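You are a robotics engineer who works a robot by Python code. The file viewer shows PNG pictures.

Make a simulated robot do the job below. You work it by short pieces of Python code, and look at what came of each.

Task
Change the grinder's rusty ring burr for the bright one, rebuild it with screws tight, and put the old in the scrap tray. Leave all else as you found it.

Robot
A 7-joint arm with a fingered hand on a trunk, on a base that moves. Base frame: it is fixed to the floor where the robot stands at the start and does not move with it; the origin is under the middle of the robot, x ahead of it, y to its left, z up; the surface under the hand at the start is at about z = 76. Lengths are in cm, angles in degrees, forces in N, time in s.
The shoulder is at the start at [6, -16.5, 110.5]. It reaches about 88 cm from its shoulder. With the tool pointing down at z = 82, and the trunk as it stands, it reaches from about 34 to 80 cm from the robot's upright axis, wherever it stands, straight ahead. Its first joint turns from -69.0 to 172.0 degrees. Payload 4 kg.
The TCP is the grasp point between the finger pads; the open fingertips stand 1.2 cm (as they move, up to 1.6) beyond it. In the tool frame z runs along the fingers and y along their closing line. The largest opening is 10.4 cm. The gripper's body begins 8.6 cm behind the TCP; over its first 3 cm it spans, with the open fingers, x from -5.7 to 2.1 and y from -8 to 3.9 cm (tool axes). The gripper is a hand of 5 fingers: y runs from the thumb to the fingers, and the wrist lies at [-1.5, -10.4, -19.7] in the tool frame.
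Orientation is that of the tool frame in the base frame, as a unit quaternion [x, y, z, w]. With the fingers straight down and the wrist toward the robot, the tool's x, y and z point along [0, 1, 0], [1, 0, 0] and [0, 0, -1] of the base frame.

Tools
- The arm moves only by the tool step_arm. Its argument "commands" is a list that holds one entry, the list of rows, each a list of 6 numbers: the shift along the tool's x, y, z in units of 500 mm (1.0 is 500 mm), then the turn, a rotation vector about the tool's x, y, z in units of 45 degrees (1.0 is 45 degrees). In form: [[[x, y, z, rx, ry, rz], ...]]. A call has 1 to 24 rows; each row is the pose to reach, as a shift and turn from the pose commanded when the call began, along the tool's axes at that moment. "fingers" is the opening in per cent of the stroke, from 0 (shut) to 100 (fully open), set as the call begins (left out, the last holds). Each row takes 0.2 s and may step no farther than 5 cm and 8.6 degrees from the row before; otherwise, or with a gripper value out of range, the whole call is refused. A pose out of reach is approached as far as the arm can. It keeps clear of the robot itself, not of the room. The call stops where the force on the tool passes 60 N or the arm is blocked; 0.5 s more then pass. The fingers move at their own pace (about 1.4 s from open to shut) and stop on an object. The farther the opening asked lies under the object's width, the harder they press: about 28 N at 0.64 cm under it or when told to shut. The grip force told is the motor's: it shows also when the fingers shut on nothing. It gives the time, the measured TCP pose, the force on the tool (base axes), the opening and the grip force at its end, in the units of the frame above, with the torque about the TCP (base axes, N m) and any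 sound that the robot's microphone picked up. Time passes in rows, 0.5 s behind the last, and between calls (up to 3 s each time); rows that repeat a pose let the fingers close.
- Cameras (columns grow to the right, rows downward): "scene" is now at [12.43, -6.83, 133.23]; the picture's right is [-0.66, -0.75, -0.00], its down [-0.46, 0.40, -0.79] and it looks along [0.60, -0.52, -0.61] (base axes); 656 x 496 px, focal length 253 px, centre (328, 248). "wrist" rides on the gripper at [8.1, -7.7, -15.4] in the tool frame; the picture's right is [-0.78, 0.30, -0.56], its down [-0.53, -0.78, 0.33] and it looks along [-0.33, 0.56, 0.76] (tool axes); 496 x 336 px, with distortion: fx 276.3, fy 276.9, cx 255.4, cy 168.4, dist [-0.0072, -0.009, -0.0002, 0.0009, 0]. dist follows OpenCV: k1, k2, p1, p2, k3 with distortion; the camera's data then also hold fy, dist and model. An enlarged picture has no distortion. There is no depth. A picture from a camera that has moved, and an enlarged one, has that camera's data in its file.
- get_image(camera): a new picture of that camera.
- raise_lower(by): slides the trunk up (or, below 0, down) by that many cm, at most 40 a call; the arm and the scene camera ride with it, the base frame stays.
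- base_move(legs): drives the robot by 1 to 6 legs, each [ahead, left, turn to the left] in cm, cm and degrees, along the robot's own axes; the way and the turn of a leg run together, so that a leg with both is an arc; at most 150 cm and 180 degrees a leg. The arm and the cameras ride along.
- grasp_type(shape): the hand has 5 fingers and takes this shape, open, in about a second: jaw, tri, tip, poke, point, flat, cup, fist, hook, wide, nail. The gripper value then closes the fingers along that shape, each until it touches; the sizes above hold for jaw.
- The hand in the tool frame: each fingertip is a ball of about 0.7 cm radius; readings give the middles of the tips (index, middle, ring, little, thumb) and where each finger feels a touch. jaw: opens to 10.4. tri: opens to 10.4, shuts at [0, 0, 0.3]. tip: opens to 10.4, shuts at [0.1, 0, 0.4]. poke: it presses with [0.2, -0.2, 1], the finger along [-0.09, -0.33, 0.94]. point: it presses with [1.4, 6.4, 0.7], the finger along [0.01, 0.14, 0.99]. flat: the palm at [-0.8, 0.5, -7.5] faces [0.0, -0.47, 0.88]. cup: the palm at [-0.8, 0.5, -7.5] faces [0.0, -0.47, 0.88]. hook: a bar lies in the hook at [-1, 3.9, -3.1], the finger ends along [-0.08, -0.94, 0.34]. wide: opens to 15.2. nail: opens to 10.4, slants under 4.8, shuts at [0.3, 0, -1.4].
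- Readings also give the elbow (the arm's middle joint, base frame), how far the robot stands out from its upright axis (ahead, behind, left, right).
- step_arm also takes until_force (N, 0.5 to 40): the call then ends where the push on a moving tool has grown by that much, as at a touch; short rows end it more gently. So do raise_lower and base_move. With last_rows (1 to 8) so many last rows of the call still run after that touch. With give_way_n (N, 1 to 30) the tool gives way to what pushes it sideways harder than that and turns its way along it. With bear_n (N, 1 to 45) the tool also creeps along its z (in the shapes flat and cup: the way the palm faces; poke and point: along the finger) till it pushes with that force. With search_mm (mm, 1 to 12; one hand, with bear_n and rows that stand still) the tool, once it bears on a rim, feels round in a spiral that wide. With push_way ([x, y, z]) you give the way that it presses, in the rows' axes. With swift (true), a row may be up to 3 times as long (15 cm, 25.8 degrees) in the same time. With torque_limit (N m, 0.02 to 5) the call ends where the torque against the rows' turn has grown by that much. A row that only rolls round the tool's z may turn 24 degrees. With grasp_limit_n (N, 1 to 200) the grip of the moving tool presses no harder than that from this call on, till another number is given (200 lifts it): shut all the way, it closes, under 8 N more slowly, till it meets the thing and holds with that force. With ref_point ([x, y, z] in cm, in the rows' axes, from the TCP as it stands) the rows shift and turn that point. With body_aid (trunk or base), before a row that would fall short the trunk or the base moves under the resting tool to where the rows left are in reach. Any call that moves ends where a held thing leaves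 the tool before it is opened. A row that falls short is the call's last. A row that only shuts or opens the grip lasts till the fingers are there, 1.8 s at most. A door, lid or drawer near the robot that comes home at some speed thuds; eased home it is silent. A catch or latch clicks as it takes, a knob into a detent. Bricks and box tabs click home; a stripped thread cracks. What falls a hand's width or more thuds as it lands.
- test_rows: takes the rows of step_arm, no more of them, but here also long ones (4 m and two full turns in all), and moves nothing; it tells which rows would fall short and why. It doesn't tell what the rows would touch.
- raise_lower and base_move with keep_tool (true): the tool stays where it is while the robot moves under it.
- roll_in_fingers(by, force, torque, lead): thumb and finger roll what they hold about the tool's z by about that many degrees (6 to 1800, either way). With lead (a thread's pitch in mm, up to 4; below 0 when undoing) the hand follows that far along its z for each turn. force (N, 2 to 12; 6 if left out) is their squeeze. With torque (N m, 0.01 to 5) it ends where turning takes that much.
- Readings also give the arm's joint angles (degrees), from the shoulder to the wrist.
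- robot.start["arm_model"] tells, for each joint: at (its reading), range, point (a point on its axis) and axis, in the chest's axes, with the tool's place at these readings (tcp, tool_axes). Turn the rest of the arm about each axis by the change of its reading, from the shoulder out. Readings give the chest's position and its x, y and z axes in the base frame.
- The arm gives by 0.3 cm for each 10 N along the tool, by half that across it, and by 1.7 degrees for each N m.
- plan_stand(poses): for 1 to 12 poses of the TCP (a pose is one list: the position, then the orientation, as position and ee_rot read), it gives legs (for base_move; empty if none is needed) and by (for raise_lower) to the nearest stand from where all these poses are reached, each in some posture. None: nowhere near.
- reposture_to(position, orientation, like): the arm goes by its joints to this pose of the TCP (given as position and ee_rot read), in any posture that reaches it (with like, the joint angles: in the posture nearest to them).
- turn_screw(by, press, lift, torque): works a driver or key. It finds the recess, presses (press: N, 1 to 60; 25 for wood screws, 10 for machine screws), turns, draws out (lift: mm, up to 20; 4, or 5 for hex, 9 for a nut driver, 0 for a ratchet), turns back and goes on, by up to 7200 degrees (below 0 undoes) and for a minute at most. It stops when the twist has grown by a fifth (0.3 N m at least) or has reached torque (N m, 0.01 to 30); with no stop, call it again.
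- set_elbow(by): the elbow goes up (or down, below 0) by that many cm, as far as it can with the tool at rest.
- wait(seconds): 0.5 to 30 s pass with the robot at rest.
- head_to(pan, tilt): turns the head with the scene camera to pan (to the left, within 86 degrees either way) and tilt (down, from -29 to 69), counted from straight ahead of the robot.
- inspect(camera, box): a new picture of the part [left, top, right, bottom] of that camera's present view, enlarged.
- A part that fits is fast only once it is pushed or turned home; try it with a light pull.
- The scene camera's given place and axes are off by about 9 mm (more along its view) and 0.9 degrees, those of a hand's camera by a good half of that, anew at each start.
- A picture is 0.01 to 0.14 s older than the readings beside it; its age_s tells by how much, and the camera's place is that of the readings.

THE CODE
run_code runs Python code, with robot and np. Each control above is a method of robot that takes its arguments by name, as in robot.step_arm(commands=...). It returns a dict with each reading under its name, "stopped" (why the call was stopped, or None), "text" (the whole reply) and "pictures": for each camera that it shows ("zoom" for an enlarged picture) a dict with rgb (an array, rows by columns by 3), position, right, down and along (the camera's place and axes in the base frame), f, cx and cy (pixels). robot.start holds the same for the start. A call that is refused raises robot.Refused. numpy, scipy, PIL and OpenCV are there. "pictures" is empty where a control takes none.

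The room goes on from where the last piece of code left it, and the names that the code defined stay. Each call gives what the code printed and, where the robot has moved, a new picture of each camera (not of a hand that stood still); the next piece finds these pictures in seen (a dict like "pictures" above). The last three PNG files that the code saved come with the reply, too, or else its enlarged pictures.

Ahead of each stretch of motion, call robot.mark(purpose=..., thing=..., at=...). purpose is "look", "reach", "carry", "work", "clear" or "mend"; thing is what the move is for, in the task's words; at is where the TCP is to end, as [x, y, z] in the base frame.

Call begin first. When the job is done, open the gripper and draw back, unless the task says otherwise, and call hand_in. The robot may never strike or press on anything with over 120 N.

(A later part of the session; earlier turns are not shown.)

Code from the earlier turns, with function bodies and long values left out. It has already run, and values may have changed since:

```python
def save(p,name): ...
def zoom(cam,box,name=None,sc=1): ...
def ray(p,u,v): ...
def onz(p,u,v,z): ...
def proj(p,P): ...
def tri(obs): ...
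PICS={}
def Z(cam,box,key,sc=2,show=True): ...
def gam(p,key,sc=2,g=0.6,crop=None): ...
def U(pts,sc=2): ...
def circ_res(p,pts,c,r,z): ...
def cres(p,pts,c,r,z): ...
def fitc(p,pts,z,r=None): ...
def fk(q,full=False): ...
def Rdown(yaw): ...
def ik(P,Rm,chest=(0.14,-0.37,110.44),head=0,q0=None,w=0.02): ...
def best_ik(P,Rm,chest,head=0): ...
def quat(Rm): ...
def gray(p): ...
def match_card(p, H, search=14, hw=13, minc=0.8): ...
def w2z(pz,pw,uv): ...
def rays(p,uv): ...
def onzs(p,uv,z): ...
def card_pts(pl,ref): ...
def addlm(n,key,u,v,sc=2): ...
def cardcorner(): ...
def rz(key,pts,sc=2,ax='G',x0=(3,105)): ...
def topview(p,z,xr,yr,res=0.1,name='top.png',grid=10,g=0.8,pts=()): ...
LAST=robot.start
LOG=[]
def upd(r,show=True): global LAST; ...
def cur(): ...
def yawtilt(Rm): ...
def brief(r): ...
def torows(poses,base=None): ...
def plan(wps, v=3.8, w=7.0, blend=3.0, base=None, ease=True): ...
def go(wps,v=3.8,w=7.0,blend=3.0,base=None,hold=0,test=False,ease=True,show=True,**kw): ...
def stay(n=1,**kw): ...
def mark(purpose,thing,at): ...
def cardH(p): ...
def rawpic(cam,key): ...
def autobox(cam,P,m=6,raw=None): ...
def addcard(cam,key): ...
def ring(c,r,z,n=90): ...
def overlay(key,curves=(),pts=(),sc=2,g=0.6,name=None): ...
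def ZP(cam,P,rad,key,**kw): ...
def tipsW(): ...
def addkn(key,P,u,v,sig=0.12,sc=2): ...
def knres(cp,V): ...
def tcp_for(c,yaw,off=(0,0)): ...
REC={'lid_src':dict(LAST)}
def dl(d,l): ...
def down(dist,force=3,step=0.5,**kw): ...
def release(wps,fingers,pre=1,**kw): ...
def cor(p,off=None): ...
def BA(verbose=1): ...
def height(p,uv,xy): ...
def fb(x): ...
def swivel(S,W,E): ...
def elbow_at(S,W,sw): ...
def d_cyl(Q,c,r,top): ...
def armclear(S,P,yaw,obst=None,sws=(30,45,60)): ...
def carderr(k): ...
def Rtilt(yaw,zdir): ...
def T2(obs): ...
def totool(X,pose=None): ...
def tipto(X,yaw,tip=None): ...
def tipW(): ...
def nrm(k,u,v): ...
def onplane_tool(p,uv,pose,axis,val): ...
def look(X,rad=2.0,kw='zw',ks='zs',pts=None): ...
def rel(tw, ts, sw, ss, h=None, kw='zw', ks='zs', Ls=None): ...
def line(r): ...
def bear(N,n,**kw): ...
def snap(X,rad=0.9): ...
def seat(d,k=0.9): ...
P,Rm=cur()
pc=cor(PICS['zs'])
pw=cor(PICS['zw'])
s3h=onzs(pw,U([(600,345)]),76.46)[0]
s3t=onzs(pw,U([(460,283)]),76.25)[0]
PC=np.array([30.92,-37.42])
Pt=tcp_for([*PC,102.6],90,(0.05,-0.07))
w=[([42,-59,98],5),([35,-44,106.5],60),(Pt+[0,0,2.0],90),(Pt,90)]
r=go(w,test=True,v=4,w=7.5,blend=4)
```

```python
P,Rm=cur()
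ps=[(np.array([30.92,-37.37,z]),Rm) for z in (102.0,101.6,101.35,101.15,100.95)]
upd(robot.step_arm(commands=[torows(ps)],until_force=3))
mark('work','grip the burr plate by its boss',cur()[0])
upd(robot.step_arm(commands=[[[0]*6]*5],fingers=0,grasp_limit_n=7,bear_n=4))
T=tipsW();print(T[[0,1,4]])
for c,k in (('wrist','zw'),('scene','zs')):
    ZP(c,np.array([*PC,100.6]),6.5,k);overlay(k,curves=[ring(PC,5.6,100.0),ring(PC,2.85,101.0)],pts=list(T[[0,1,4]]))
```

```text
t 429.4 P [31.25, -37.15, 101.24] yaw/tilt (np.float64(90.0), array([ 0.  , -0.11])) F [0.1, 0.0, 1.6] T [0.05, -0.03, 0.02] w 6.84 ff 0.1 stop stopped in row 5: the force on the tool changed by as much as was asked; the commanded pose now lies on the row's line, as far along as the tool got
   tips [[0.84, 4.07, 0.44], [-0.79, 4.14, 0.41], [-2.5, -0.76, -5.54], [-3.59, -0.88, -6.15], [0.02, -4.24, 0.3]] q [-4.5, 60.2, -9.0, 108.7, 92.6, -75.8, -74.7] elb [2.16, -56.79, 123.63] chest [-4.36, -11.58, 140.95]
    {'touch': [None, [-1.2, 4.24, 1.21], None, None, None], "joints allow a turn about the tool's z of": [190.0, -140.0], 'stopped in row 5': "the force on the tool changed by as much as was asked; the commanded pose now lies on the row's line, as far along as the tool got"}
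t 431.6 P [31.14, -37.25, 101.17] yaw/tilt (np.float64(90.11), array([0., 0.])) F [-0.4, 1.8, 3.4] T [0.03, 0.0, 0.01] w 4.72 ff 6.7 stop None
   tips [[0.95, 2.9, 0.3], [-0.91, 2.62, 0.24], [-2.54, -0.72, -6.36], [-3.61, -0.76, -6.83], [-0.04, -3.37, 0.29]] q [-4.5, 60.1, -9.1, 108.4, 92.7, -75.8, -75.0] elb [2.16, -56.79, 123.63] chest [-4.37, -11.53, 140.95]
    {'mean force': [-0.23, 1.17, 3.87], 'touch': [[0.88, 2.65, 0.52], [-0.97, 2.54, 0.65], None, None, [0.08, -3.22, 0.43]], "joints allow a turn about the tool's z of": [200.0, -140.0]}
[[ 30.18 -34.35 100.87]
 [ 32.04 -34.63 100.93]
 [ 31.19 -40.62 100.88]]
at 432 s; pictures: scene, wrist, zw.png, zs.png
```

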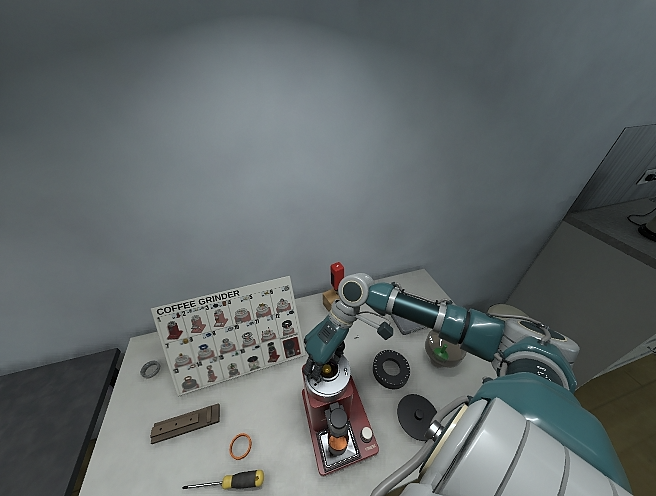

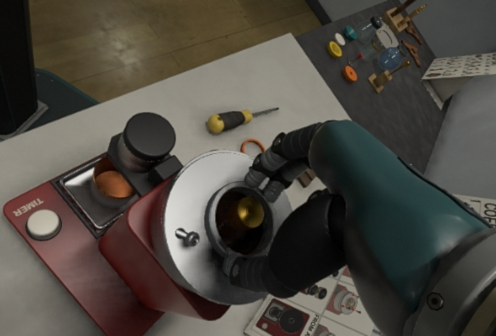

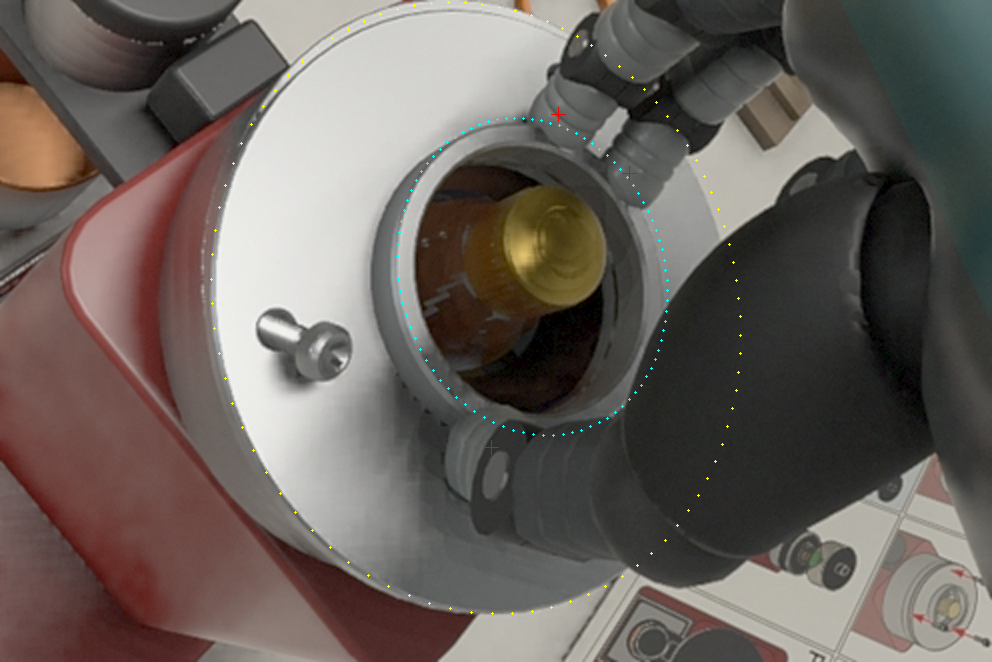

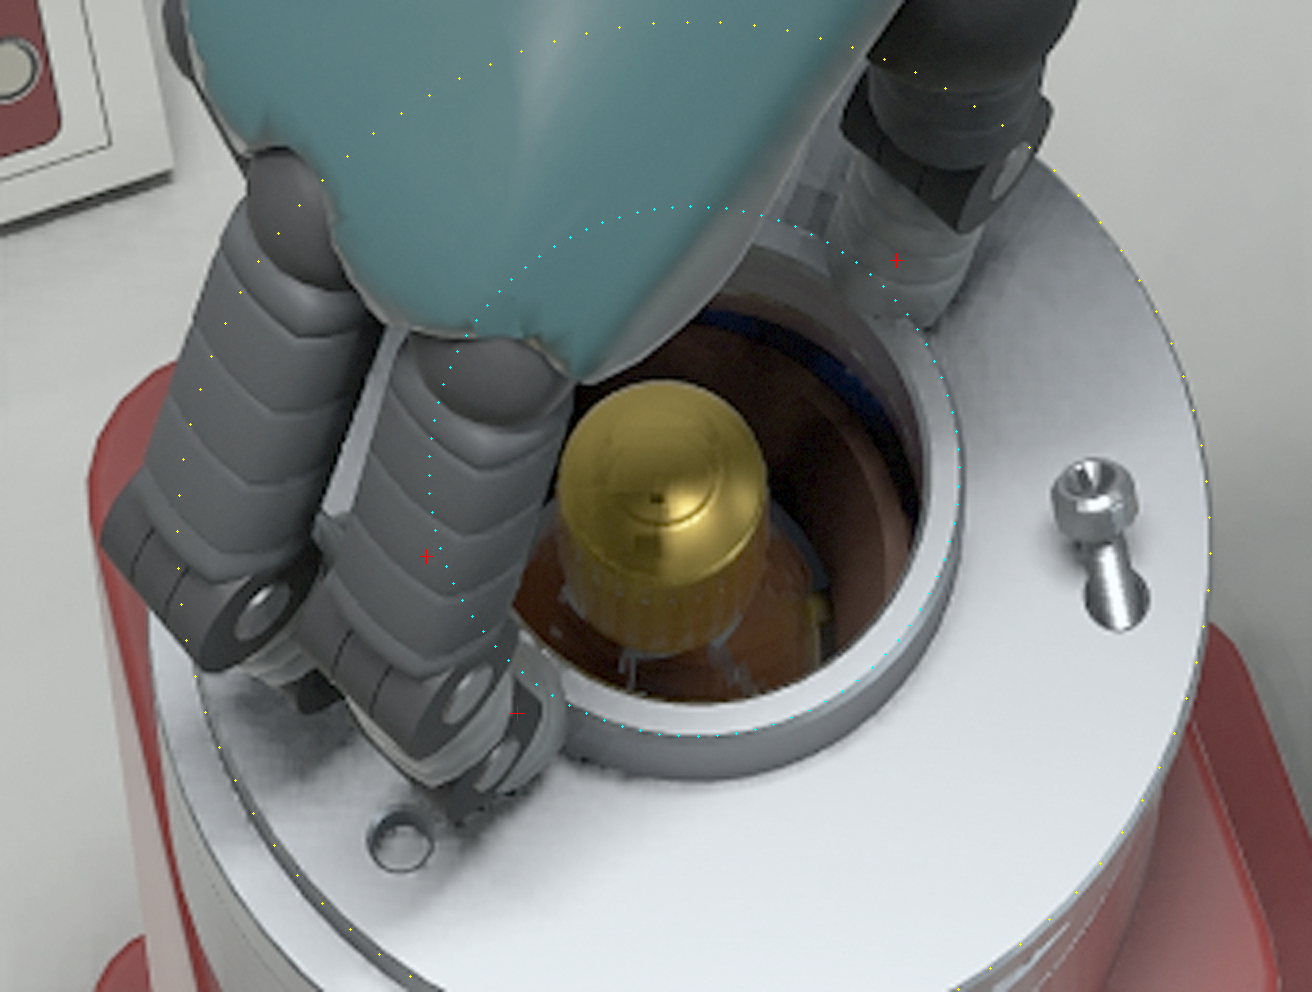

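```python
T=tipsW()
ZP('wrist',(T[0]+T[1])/2,2.0,'zw');overlay('zw',curves=[ring(PC,2.85,100.0),ring(PC,2.85,101.0)],pts=list(T[[0,1]]))
ZP('wrist',T[4],1.6,'zw2');overlay('zw2',pts=list(T[[4]]))
ZP('scene',T[4],1.6,'zs');overlay('zs',pts=list(T[[4]]))
for k in ('lid_src','hop_src','hop_up','col_src','col_up'):
    r=REC[k];print(k,r['gripper_width'],r['finger_force'],r['fingertips'],r.get('touch'))
```

```text
lid_src 1.49 8.4 [[0.83, 1.75, 0.33], [-0.82, 1.56, 0.38], [-2.53, -0.68, -5.75], [-3.65, -0.76, -6.23], [0.0, -1.59, 0.31]] [[0.73, 1.17, 0.33], [-0.66, 1.15, 0.43], None, None, [0.01, -1.0, 0.3]]
hop_src 12.27 13.6 [[0.55, 6.76, -0.26], [-1.13, 6.18, 0.25], [-2.79, 6.17, -0.15], [-4.35, 5.49, -1.74], [0.01, -7.19, -0.53]] [None, [-0.97, 5.72, 0.26], None, None, [-0.21, -6.24, -1.38]]
hop_up 11.09 22.4 [[0.74, 6.55, -0.11], [-0.94, 6.44, 0.29], [-2.68, 6.12, -0.03], [-4.35, 5.49, -1.74], [0.04, -6.48, -0.05]] [[0.68, 5.91, -1.28], [-0.99, 6.05, 0.28], [-2.48, 5.77, 0.02], None, [-0.06, -5.77, -1.08]]
col_src 11.38 21.8 [[0.6, 6.71, -0.17], [-1.12, 6.52, 0.12], [-2.75, 6.07, 0.05], [-4.29, 5.71, -1.87], [0.06, -6.39, -0.03]] [[0.63, 6.09, -1.17], [-0.96, 5.96, 0.16], [-2.6, 5.58, -0.07], None, [0.24, -5.89, -0.75]]
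col_up 11.24 22.0 [[0.72, 6.7, -0.24], [-0.96, 6.52, 0.2], [-2.7, 6.06, 0.04], [-4.29, 5.71, -1.87], [-0.21, -6.43, -0.05]] [[0.77, 6.1, -1.2], [-0.95, 6.09, 0.06], [-2.53, 5.54, -0.09], None, [-0.03, -5.81, -0.92]]
at 432 s; pictures: zw.png, zw2.png, zs.png
```

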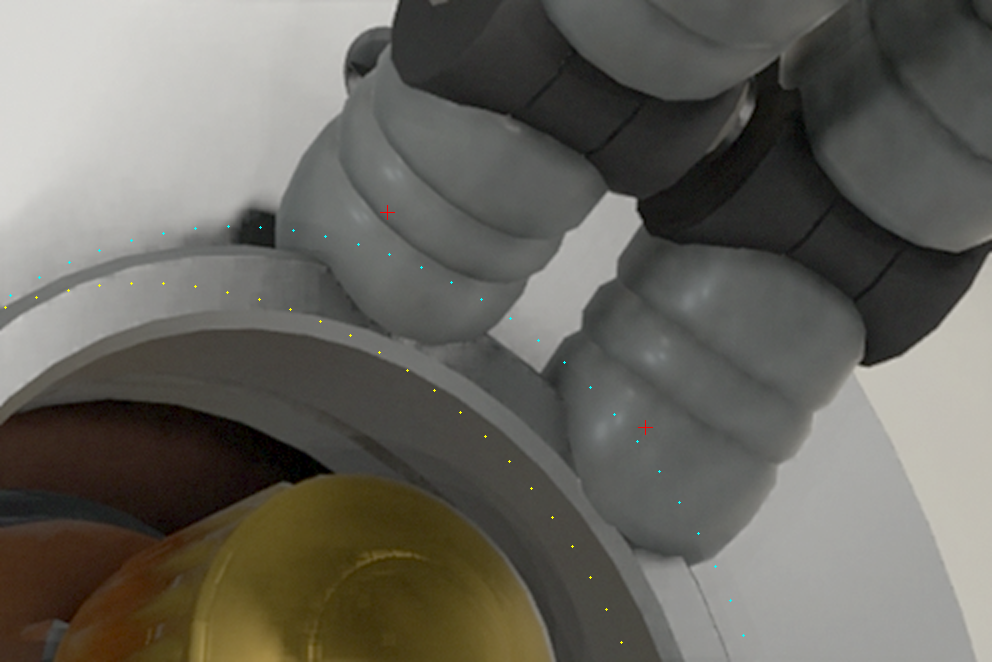

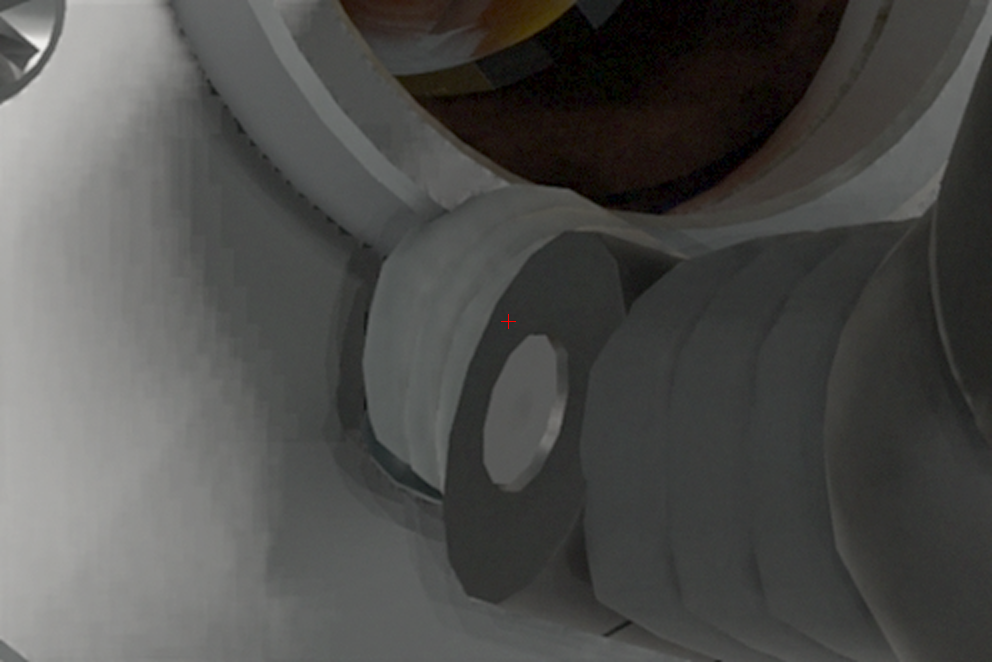

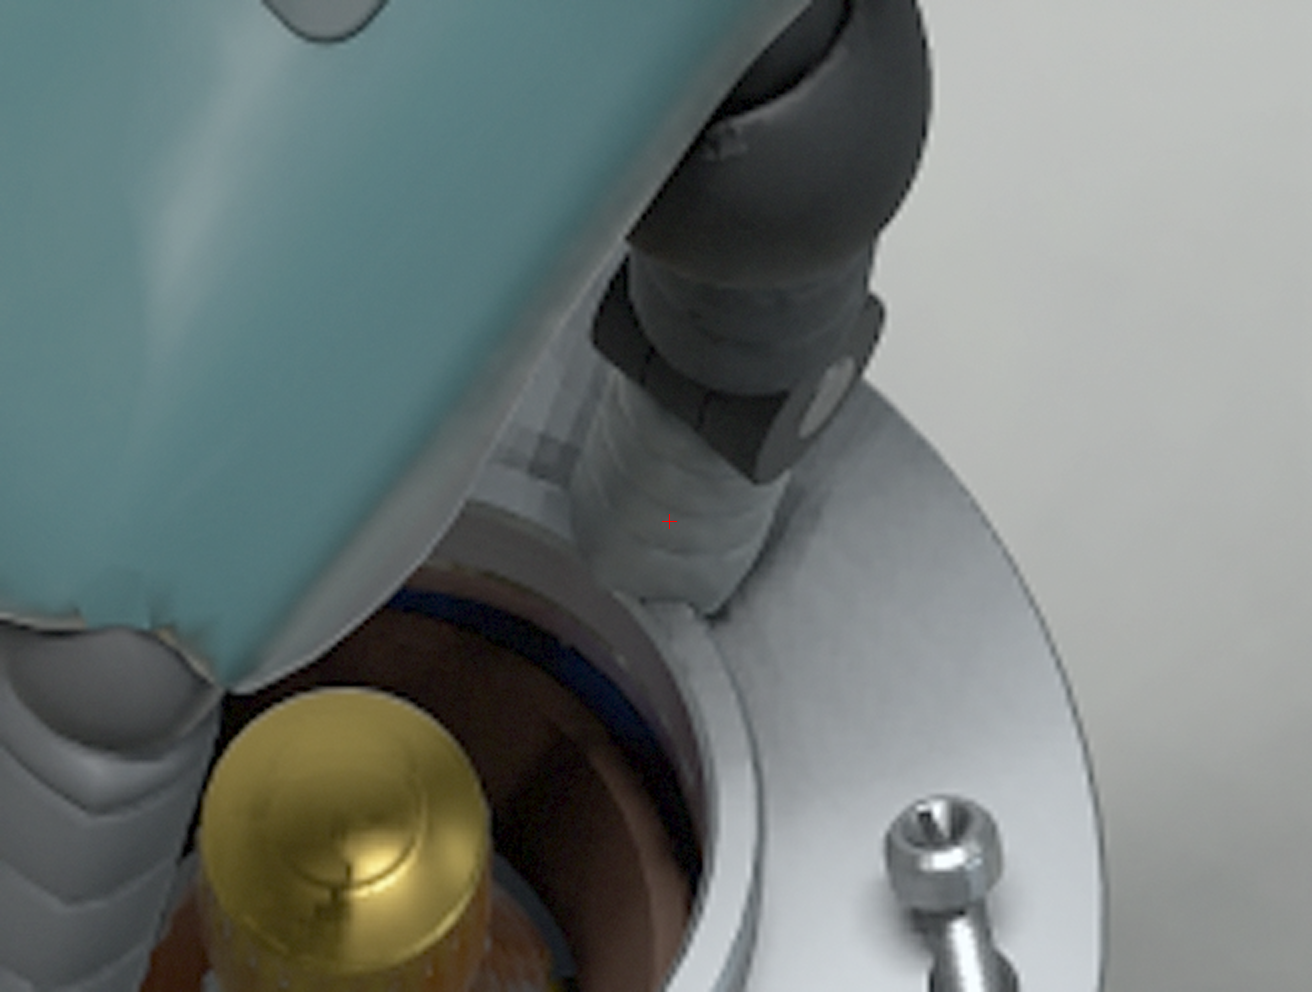

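```python
REC['pl_src2']=LAST
P,Rm=cur()
mark('carry','burr plate',P+[0,0,0.6])
upd(robot.step_arm(commands=[torows([(P+[0,0,z],Rm) for z in (0.15,0.35,0.6,0.6,0.6)])],grasp_limit_n=5.5))
T=tipsW();print(T[[0,1,4]])
for c,k in (('wrist','zw'),('scene','zs')):
    ZP(c,np.array([*PC,100.6]),6.5,k);overlay(k,pts=list(T[[0,1,4]]))
```

```text
t 432.8 P [31.29, -37.25, 101.58] yaw/tilt (np.float64(90.11), array([-0.11, -0.11])) F [-0.4, 0.0, -1.3] T [0.0, 0.0, -0.01] w 4.23 ff 4.9 stop None
   tips [[0.89, 2.69, 0.48], [-0.84, 2.57, 0.39], [-2.46, -0.33, -6.61], [-3.73, -0.56, -6.95], [-0.04, -3.37, 0.29]] q [-4.4, 60.4, -8.9, 109.0, 92.8, -76.0, -74.4] elb [2.2, -56.73, 123.84] chest [-4.32, -11.6, 140.95]
    {'mean force': [-0.4, 0.14, -1.55], 'touch': [[0.81, 2.65, 0.57], [-0.61, 2.43, 1.03], None, None, [0.03, -3.12, 0.35]], "joints allow a turn about the tool's z of": [190.0, -140.0]}
[[ 30.39 -34.56 101.1 ]
 [ 32.12 -34.68 101.18]
 [ 31.34 -40.62 101.3 ]]
at 433 s; pictures: scene, wrist, zw.png, zs.png
```

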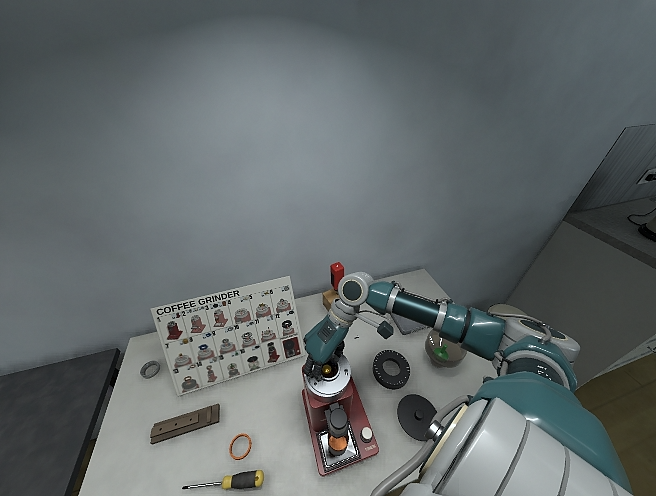

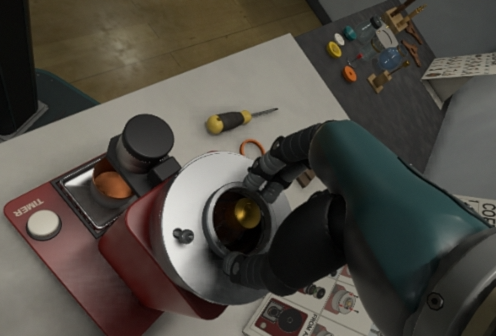

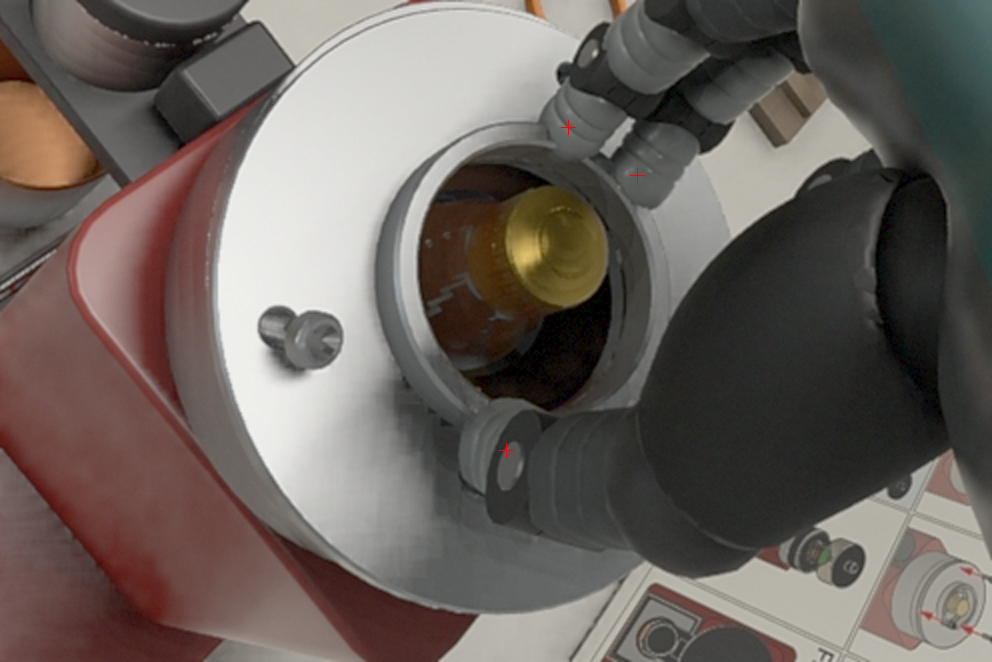

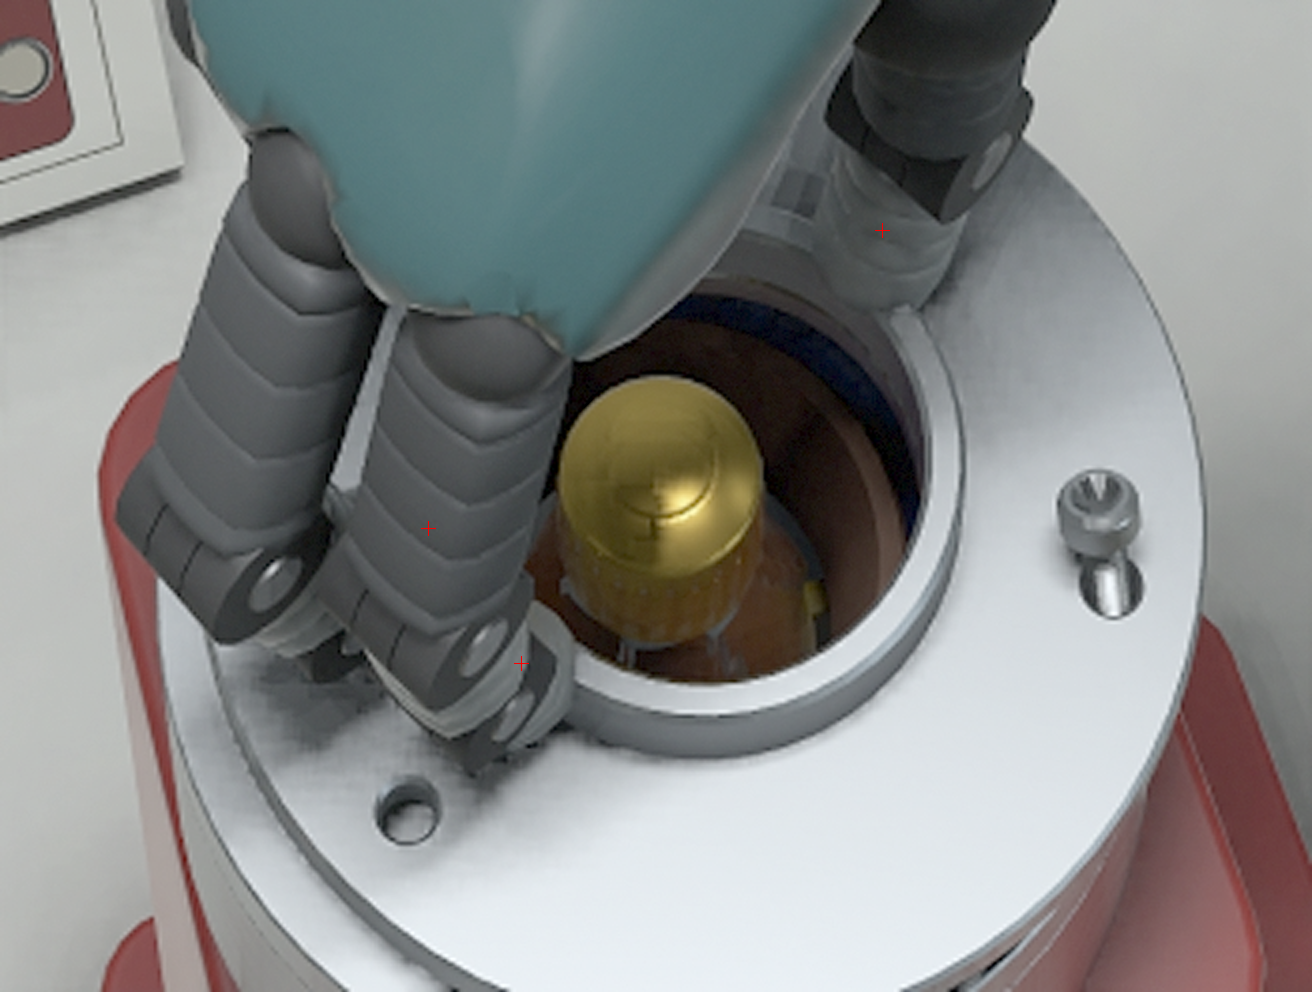

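```python
PICS['zw_a']=PICS['zw'];PICS['zs_a']=PICS['zs']
upd(robot.wait(seconds=3))
T=tipsW();print(T[[0,1,4]])
for c,k in (('wrist','zw'),('scene','zs')):
    ZP(c,np.array([*PC,100.6]),6.5,k);overlay(k,pts=list(T[[0,1,4]]))
```

```text
t 436.0 P [31.3, -37.24, 101.58] yaw/tilt (np.float64(90.11), array([-0.11, -0.  ])) F [0.1, -0.1, -1.0] T [-0.01, 0.03, 0.0] w 4.23 ff 5.6 stop None
   tips [[0.89, 2.69, 0.48], [-0.84, 2.57, 0.39], [-2.52, -0.41, -6.44], [-3.73, -0.56, -6.95], [-0.04, -3.37, 0.29]] q [-4.4, 60.4, -8.9, 108.9, 92.8, -76.0, -74.4] elb [2.2, -56.73, 123.84] chest [-4.32, -11.6, 140.95]
    {'mean force': [-0.05, -0.04, -1.33], 'touch': [[0.72, 2.57, 0.46], [-0.54, 2.31, 1.04], None, None, [0.04, -3.18, 0.4]]}
[[ 30.4  -34.55 101.1 ]
 [ 32.13 -34.67 101.19]
 [ 31.35 -40.61 101.29]]
at 436 s; pictures: scene, wrist, zw.png, zs.png
```

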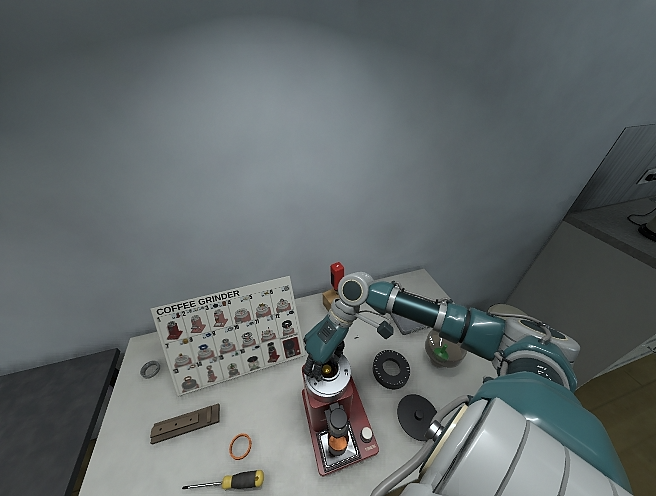

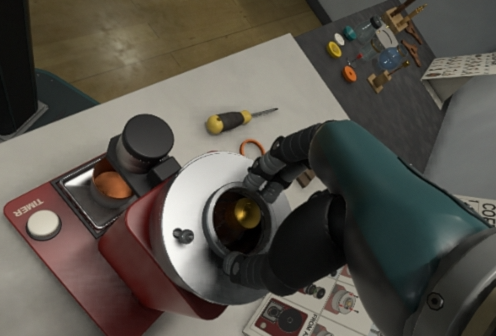

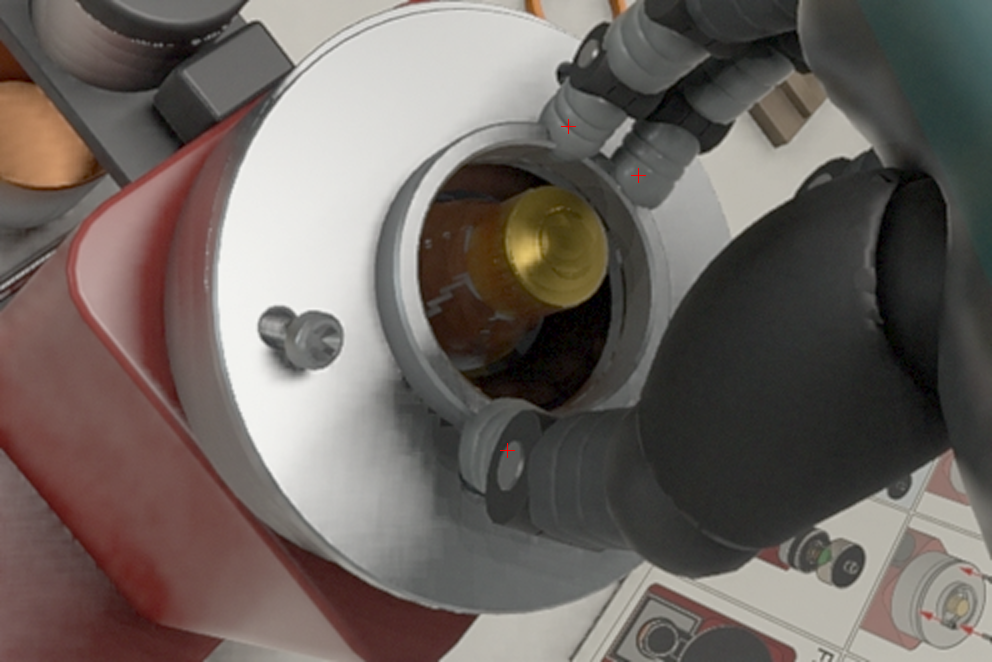

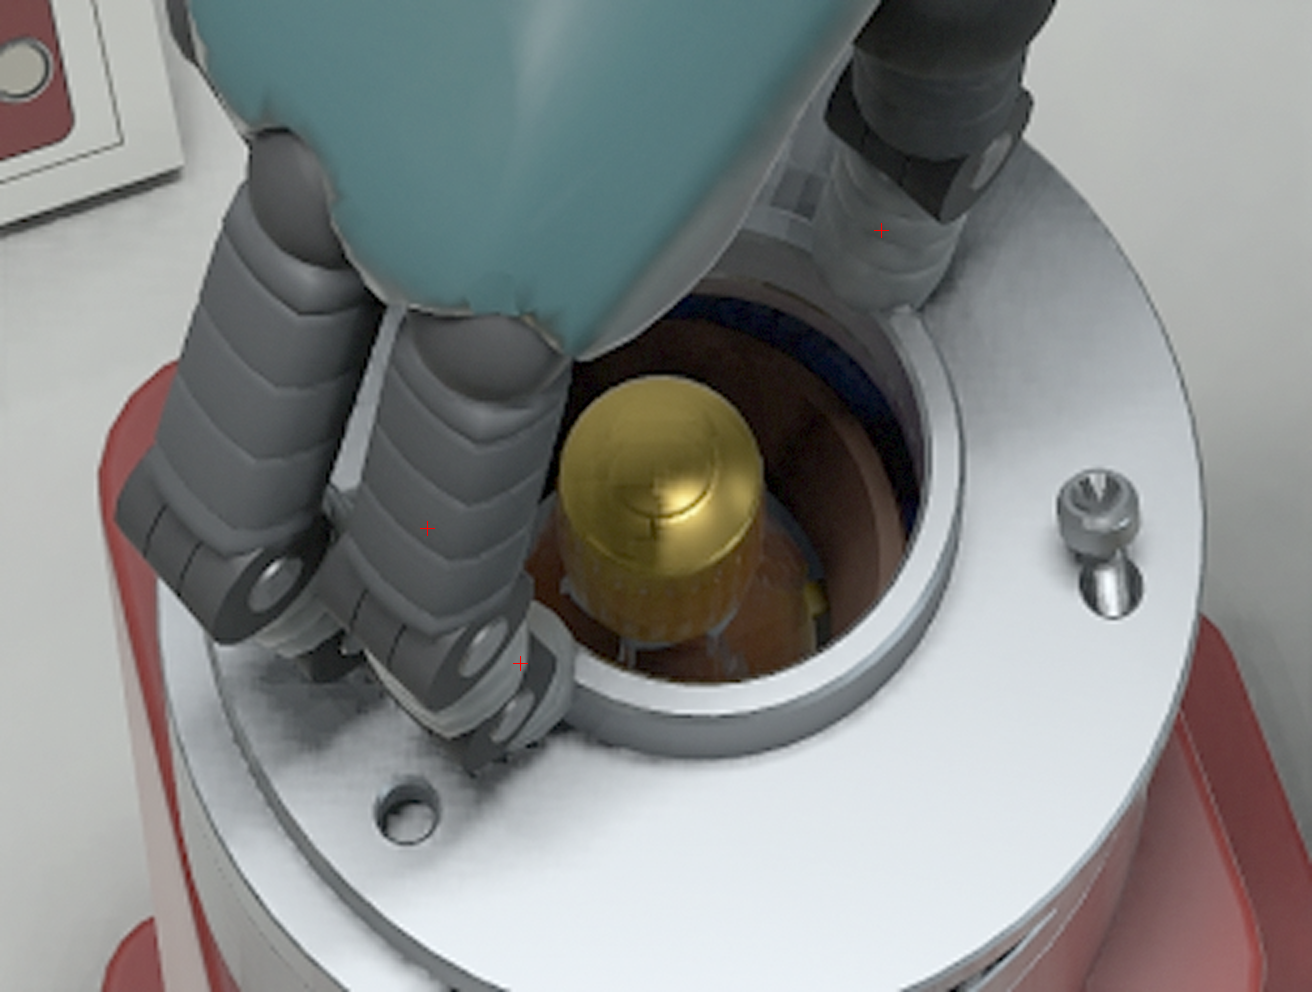

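```python
P,Rm=cur()
mark('carry','burr plate',P+[0,0,1.0])
upd(robot.step_arm(commands=[torows([(P+[0,0,z],Rm) for z in (0.15,0.35,0.55,0.75,0.95,1.05)])]))
T=tipsW();print(T[[0,1,4]])
for c,k in (('wrist','zw'),('scene','zs')):
    ZP(c,np.array([*PC,101.2]),6.5,k);overlay(k,pts=list(T[[0,1,4]]))
```

```text
t 438.1 P [31.11, -37.24, 102.74] yaw/tilt (np.float64(90.11), array([-0.11, -0.11])) F [0.5, -0.4, 0.1] T [0.02, -0.04, 0.03] w 2.17 ff 0.0 stop stopped in row 6: the held thing left the tool; the commanded pose is now the measured one
   tips [[0.88, 1.64, 0.51], [-0.77, 1.56, 0.43], [-2.52, -0.69, -5.52], [-3.6, -0.85, -6.26], [0.01, -2.16, 0.27]] q [-4.6, 61.5, -7.8, 110.3, 93.8, -76.4, -73.2] elb [2.17, -57.4, 124.41] chest [-4.33, -11.59, 140.95]
    {"joints allow a turn about the tool's z of": [190.0, -150.0], 'stopped in row 6': 'the held thing left the tool; the commanded pose is now the measured one'}
[[ 30.23 -35.6  102.23]
 [ 31.88 -35.68 102.31]
 [ 31.1  -39.4  102.47]]
at 439 s; pictures: scene, wrist, zw.png, zs.png
```

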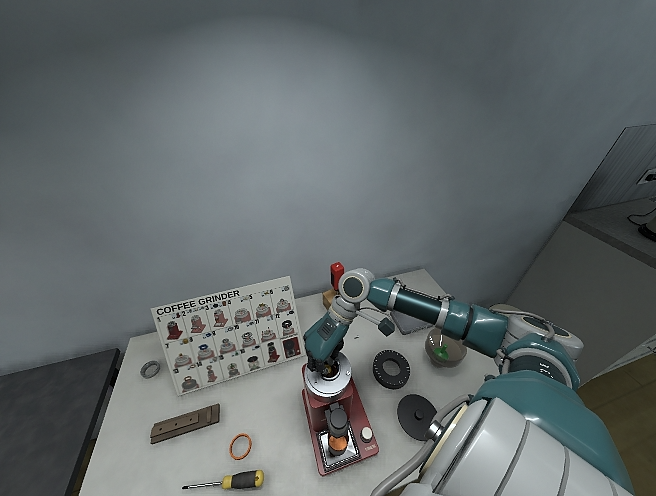

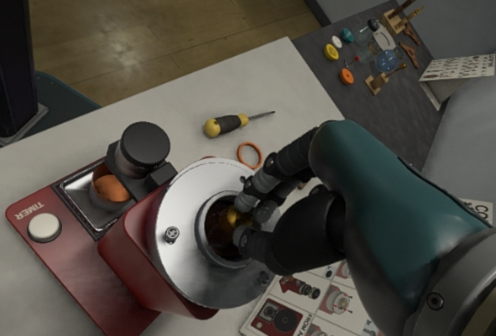

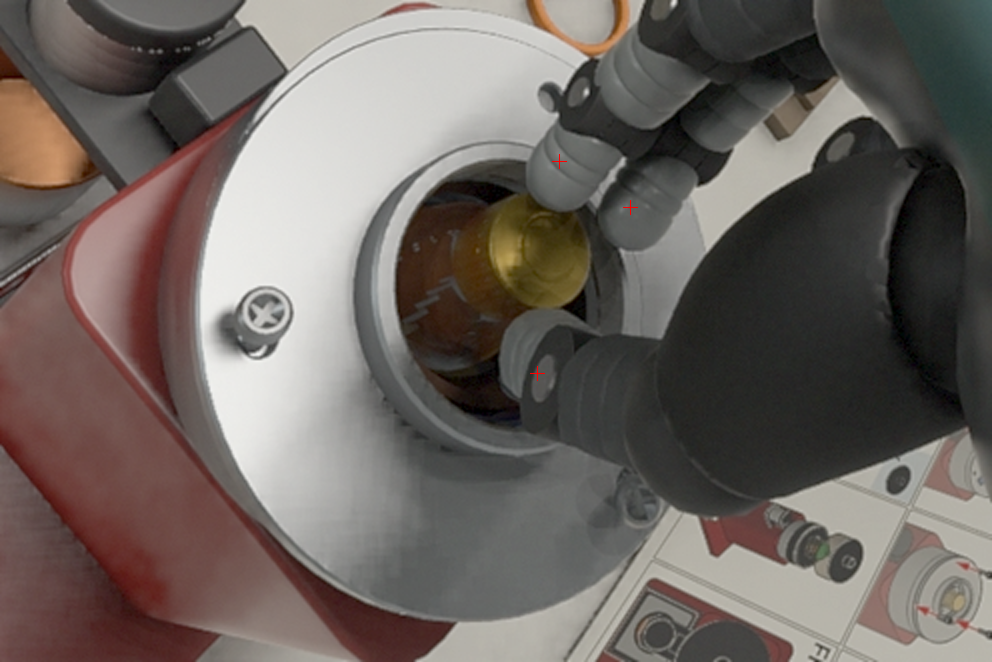

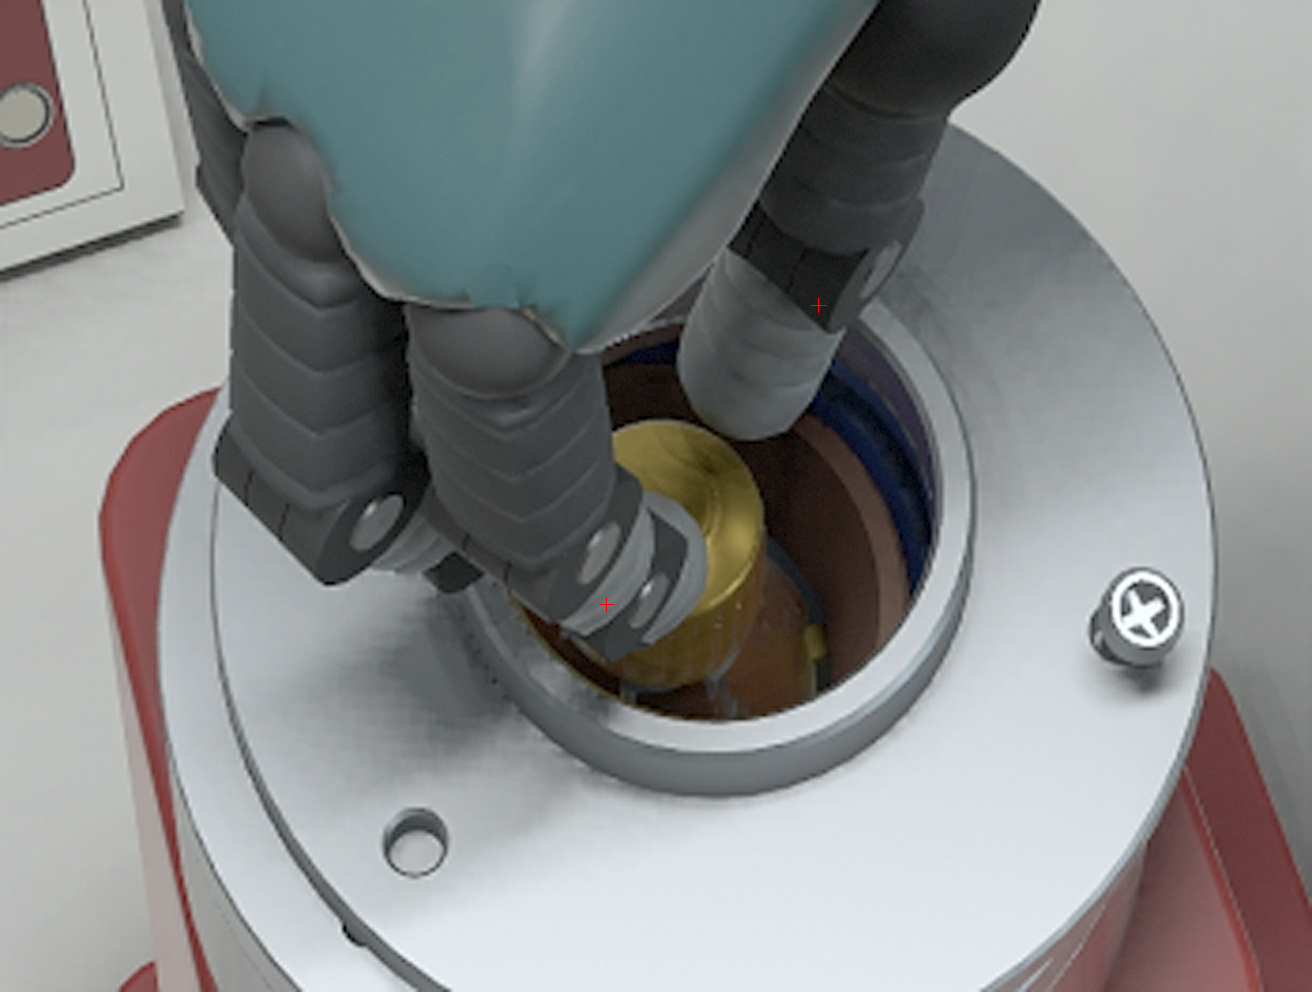

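```python
P,Rm=cur()
mark('mend','burr plate',P)
upd(robot.grasp_type(shape='nail'))
pc_=None
ZP('scene',np.array([*PC,100.3]),6.8,'zs');overlay('zs')
ZP('wrist',np.array([*PC,100.3]),6.8,'zw');overlay('zw')
```

```text
t 439.5 P [31.09, -37.24, 102.74] yaw/tilt (np.float64(90.11), array([-0.11, -0.11])) F [0.0, 0.0, 0.4] T [0.0, -0.03, 0.01] w 9.2 ff 0.1 stop None
   tips [[0.2, 5.6, 0.31], [-0.9, -0.4, -4.66], [-2.52, -0.69, -5.52], [-3.6, -0.85, -6.26], [0.01, -5.83, 0.26]] q [-4.7, 61.5, -7.8, 110.3, 93.8, -76.4, -73.2] elb [2.17, -57.4, 124.41] chest [-4.34, -11.59, 140.95]
at 440 s; pictures: scene, wrist, zs.png, zw.png
```

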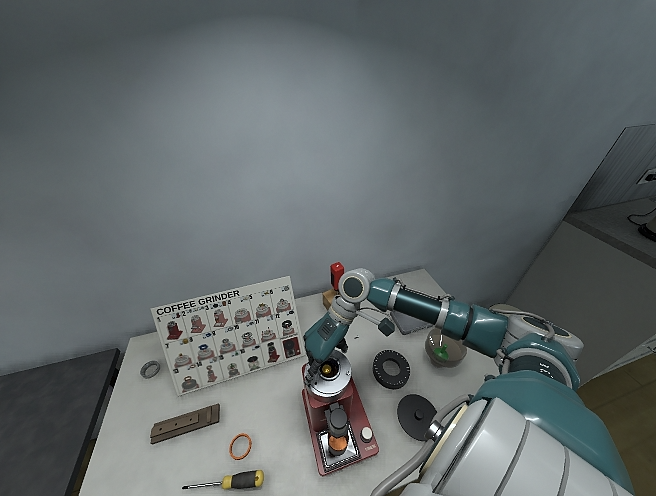

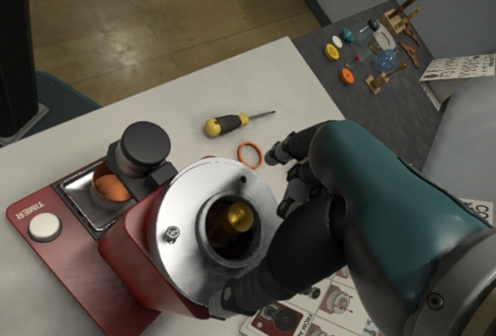

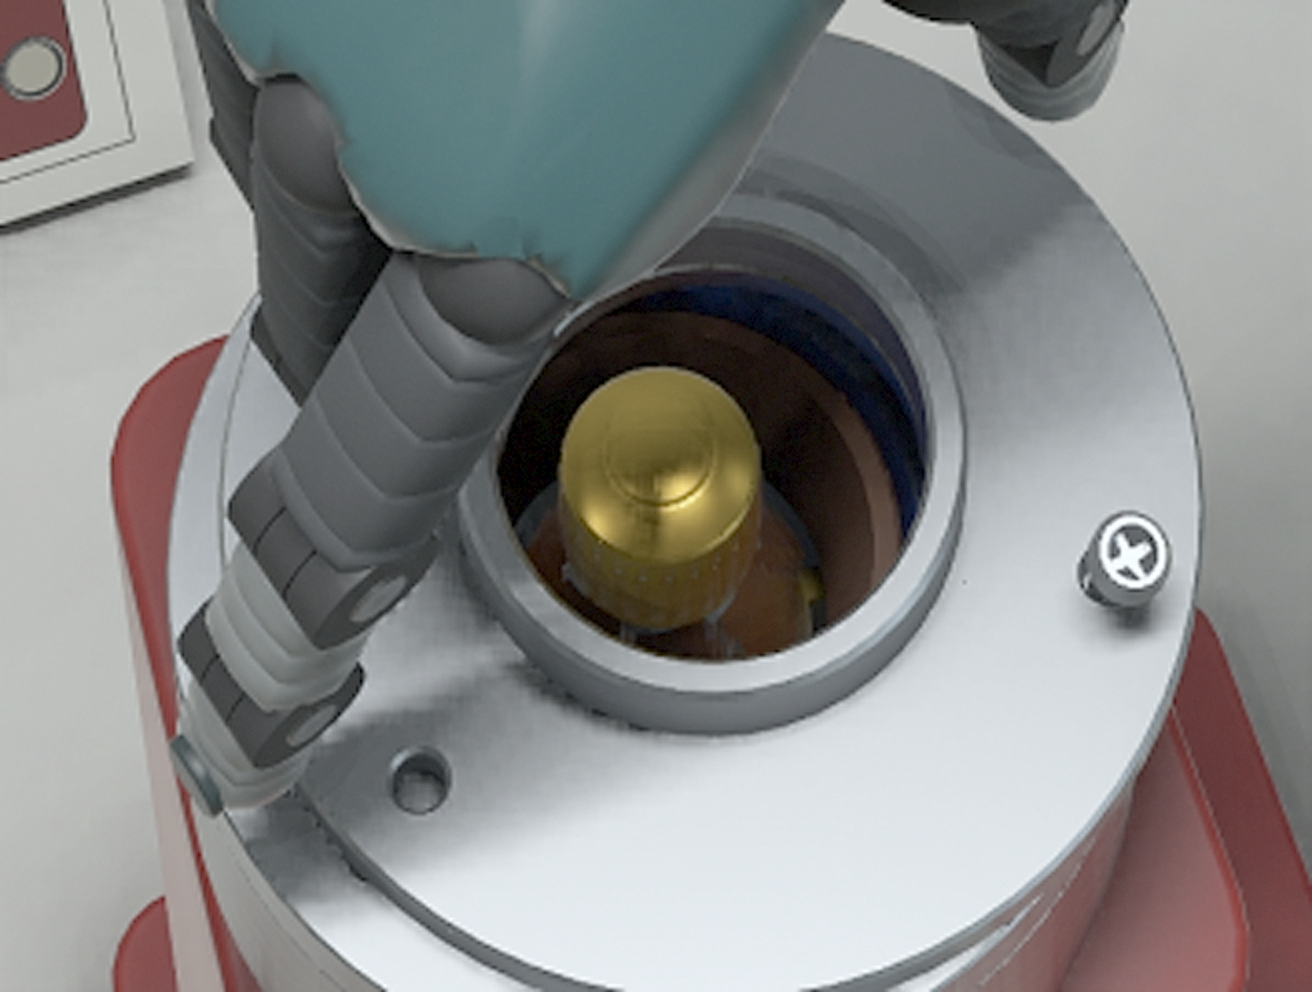

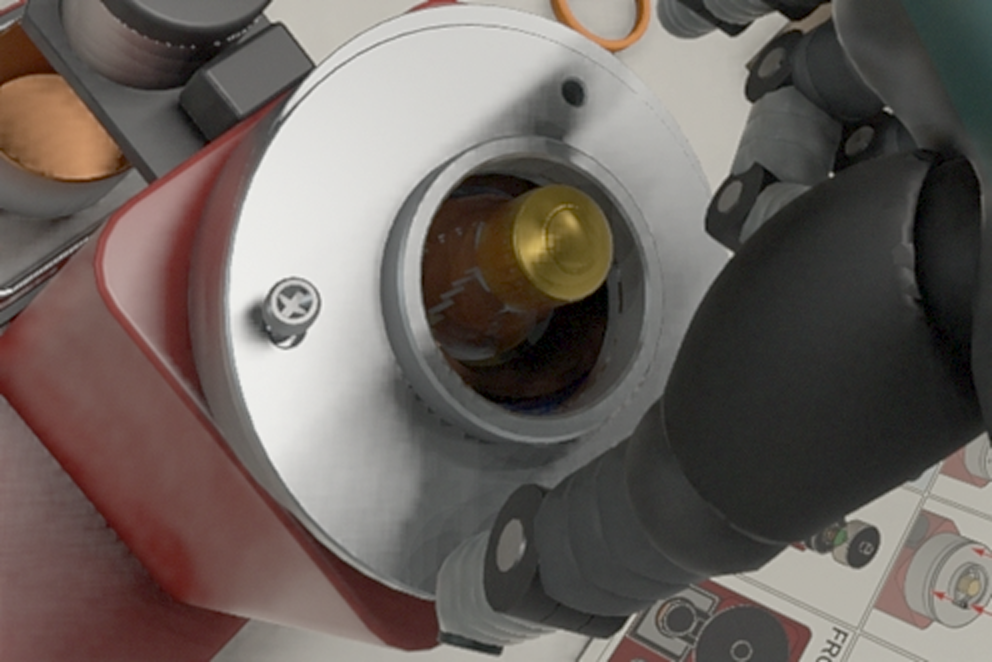

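```python
pc=cor(PICS['zs'])
b,_=fitc(pc,U([(965,430),(940,540),(870,635),(790,680),(712,691),(620,673),(540,620),(480,530),(930,310),(870,240)]),101.0);print('boss',b)
print('hole3',onzs(pc,U([(420,779)]),100.0))
pw=cor(PICS['zw'])
b2,_=fitc(pw,U([(405,270),(420,200),(470,152),(530,137),(590,152),(640,210),(664,300),(640,385),(550,428),(480,405),(428,350)]),101.0);print('boss w',b2)
PC=(b[:2]+b2[:2])/2
P,Rm=cur()
Pt=tcp_for([*PC,102.7],90,(0.15,-0.05));print(Pt)
mark('reach','burr plate',Pt)
upd(robot.step_arm(commands=[torows([(Pt,Rm)]*3)],fingers=60))
T=tipsW();print(T[[0,4]])
ZP('scene',np.array([*PC,100.8]),6.8,'zs');overlay('zs',pts=list(T[[0,4]]))
ZP('wrist',np.array([*PC,100.8]),6.8,'zw');overlay('zw',pts=list(T[[0,4]]))
```

```text
boss [ 30.88 -37.72   2.84]
hole3 [[ 30.44 -33.11 100.  ]]
boss w [ 30.93 -37.56   2.76]
[ 31.05 -37.59 102.7 ]
t 442.2 P [31.31, -37.62, 102.57] yaw/tilt (np.float64(90.11), array([-0.11, -0.11])) F [-0.2, 0.6, -0.3] T [0.04, -0.01, 0.03] w 6.22 ff 0.0 stop None
   tips [[-0.06, 3.83, -0.29], [-0.87, -0.41, -4.71], [-2.52, -0.69, -5.52], [-3.58, -0.81, -6.16], [0.01, -3.89, -0.36]] q [-4.9, 61.7, -7.5, 109.7, 94.2, -76.5, -74.0] elb [2.26, -56.77, 124.85] chest [-4.34, -11.59, 140.95]
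    {'mean force': [-0.04, -0.19, -0.17], "joints allow a turn about the tool's z of": [190.0, -140.0]}
[[ 31.36 -33.79 102.85]
 [ 31.31 -41.51 102.94]]
at 442 s; pictures: scene, wrist, zs.png, zw.png
```

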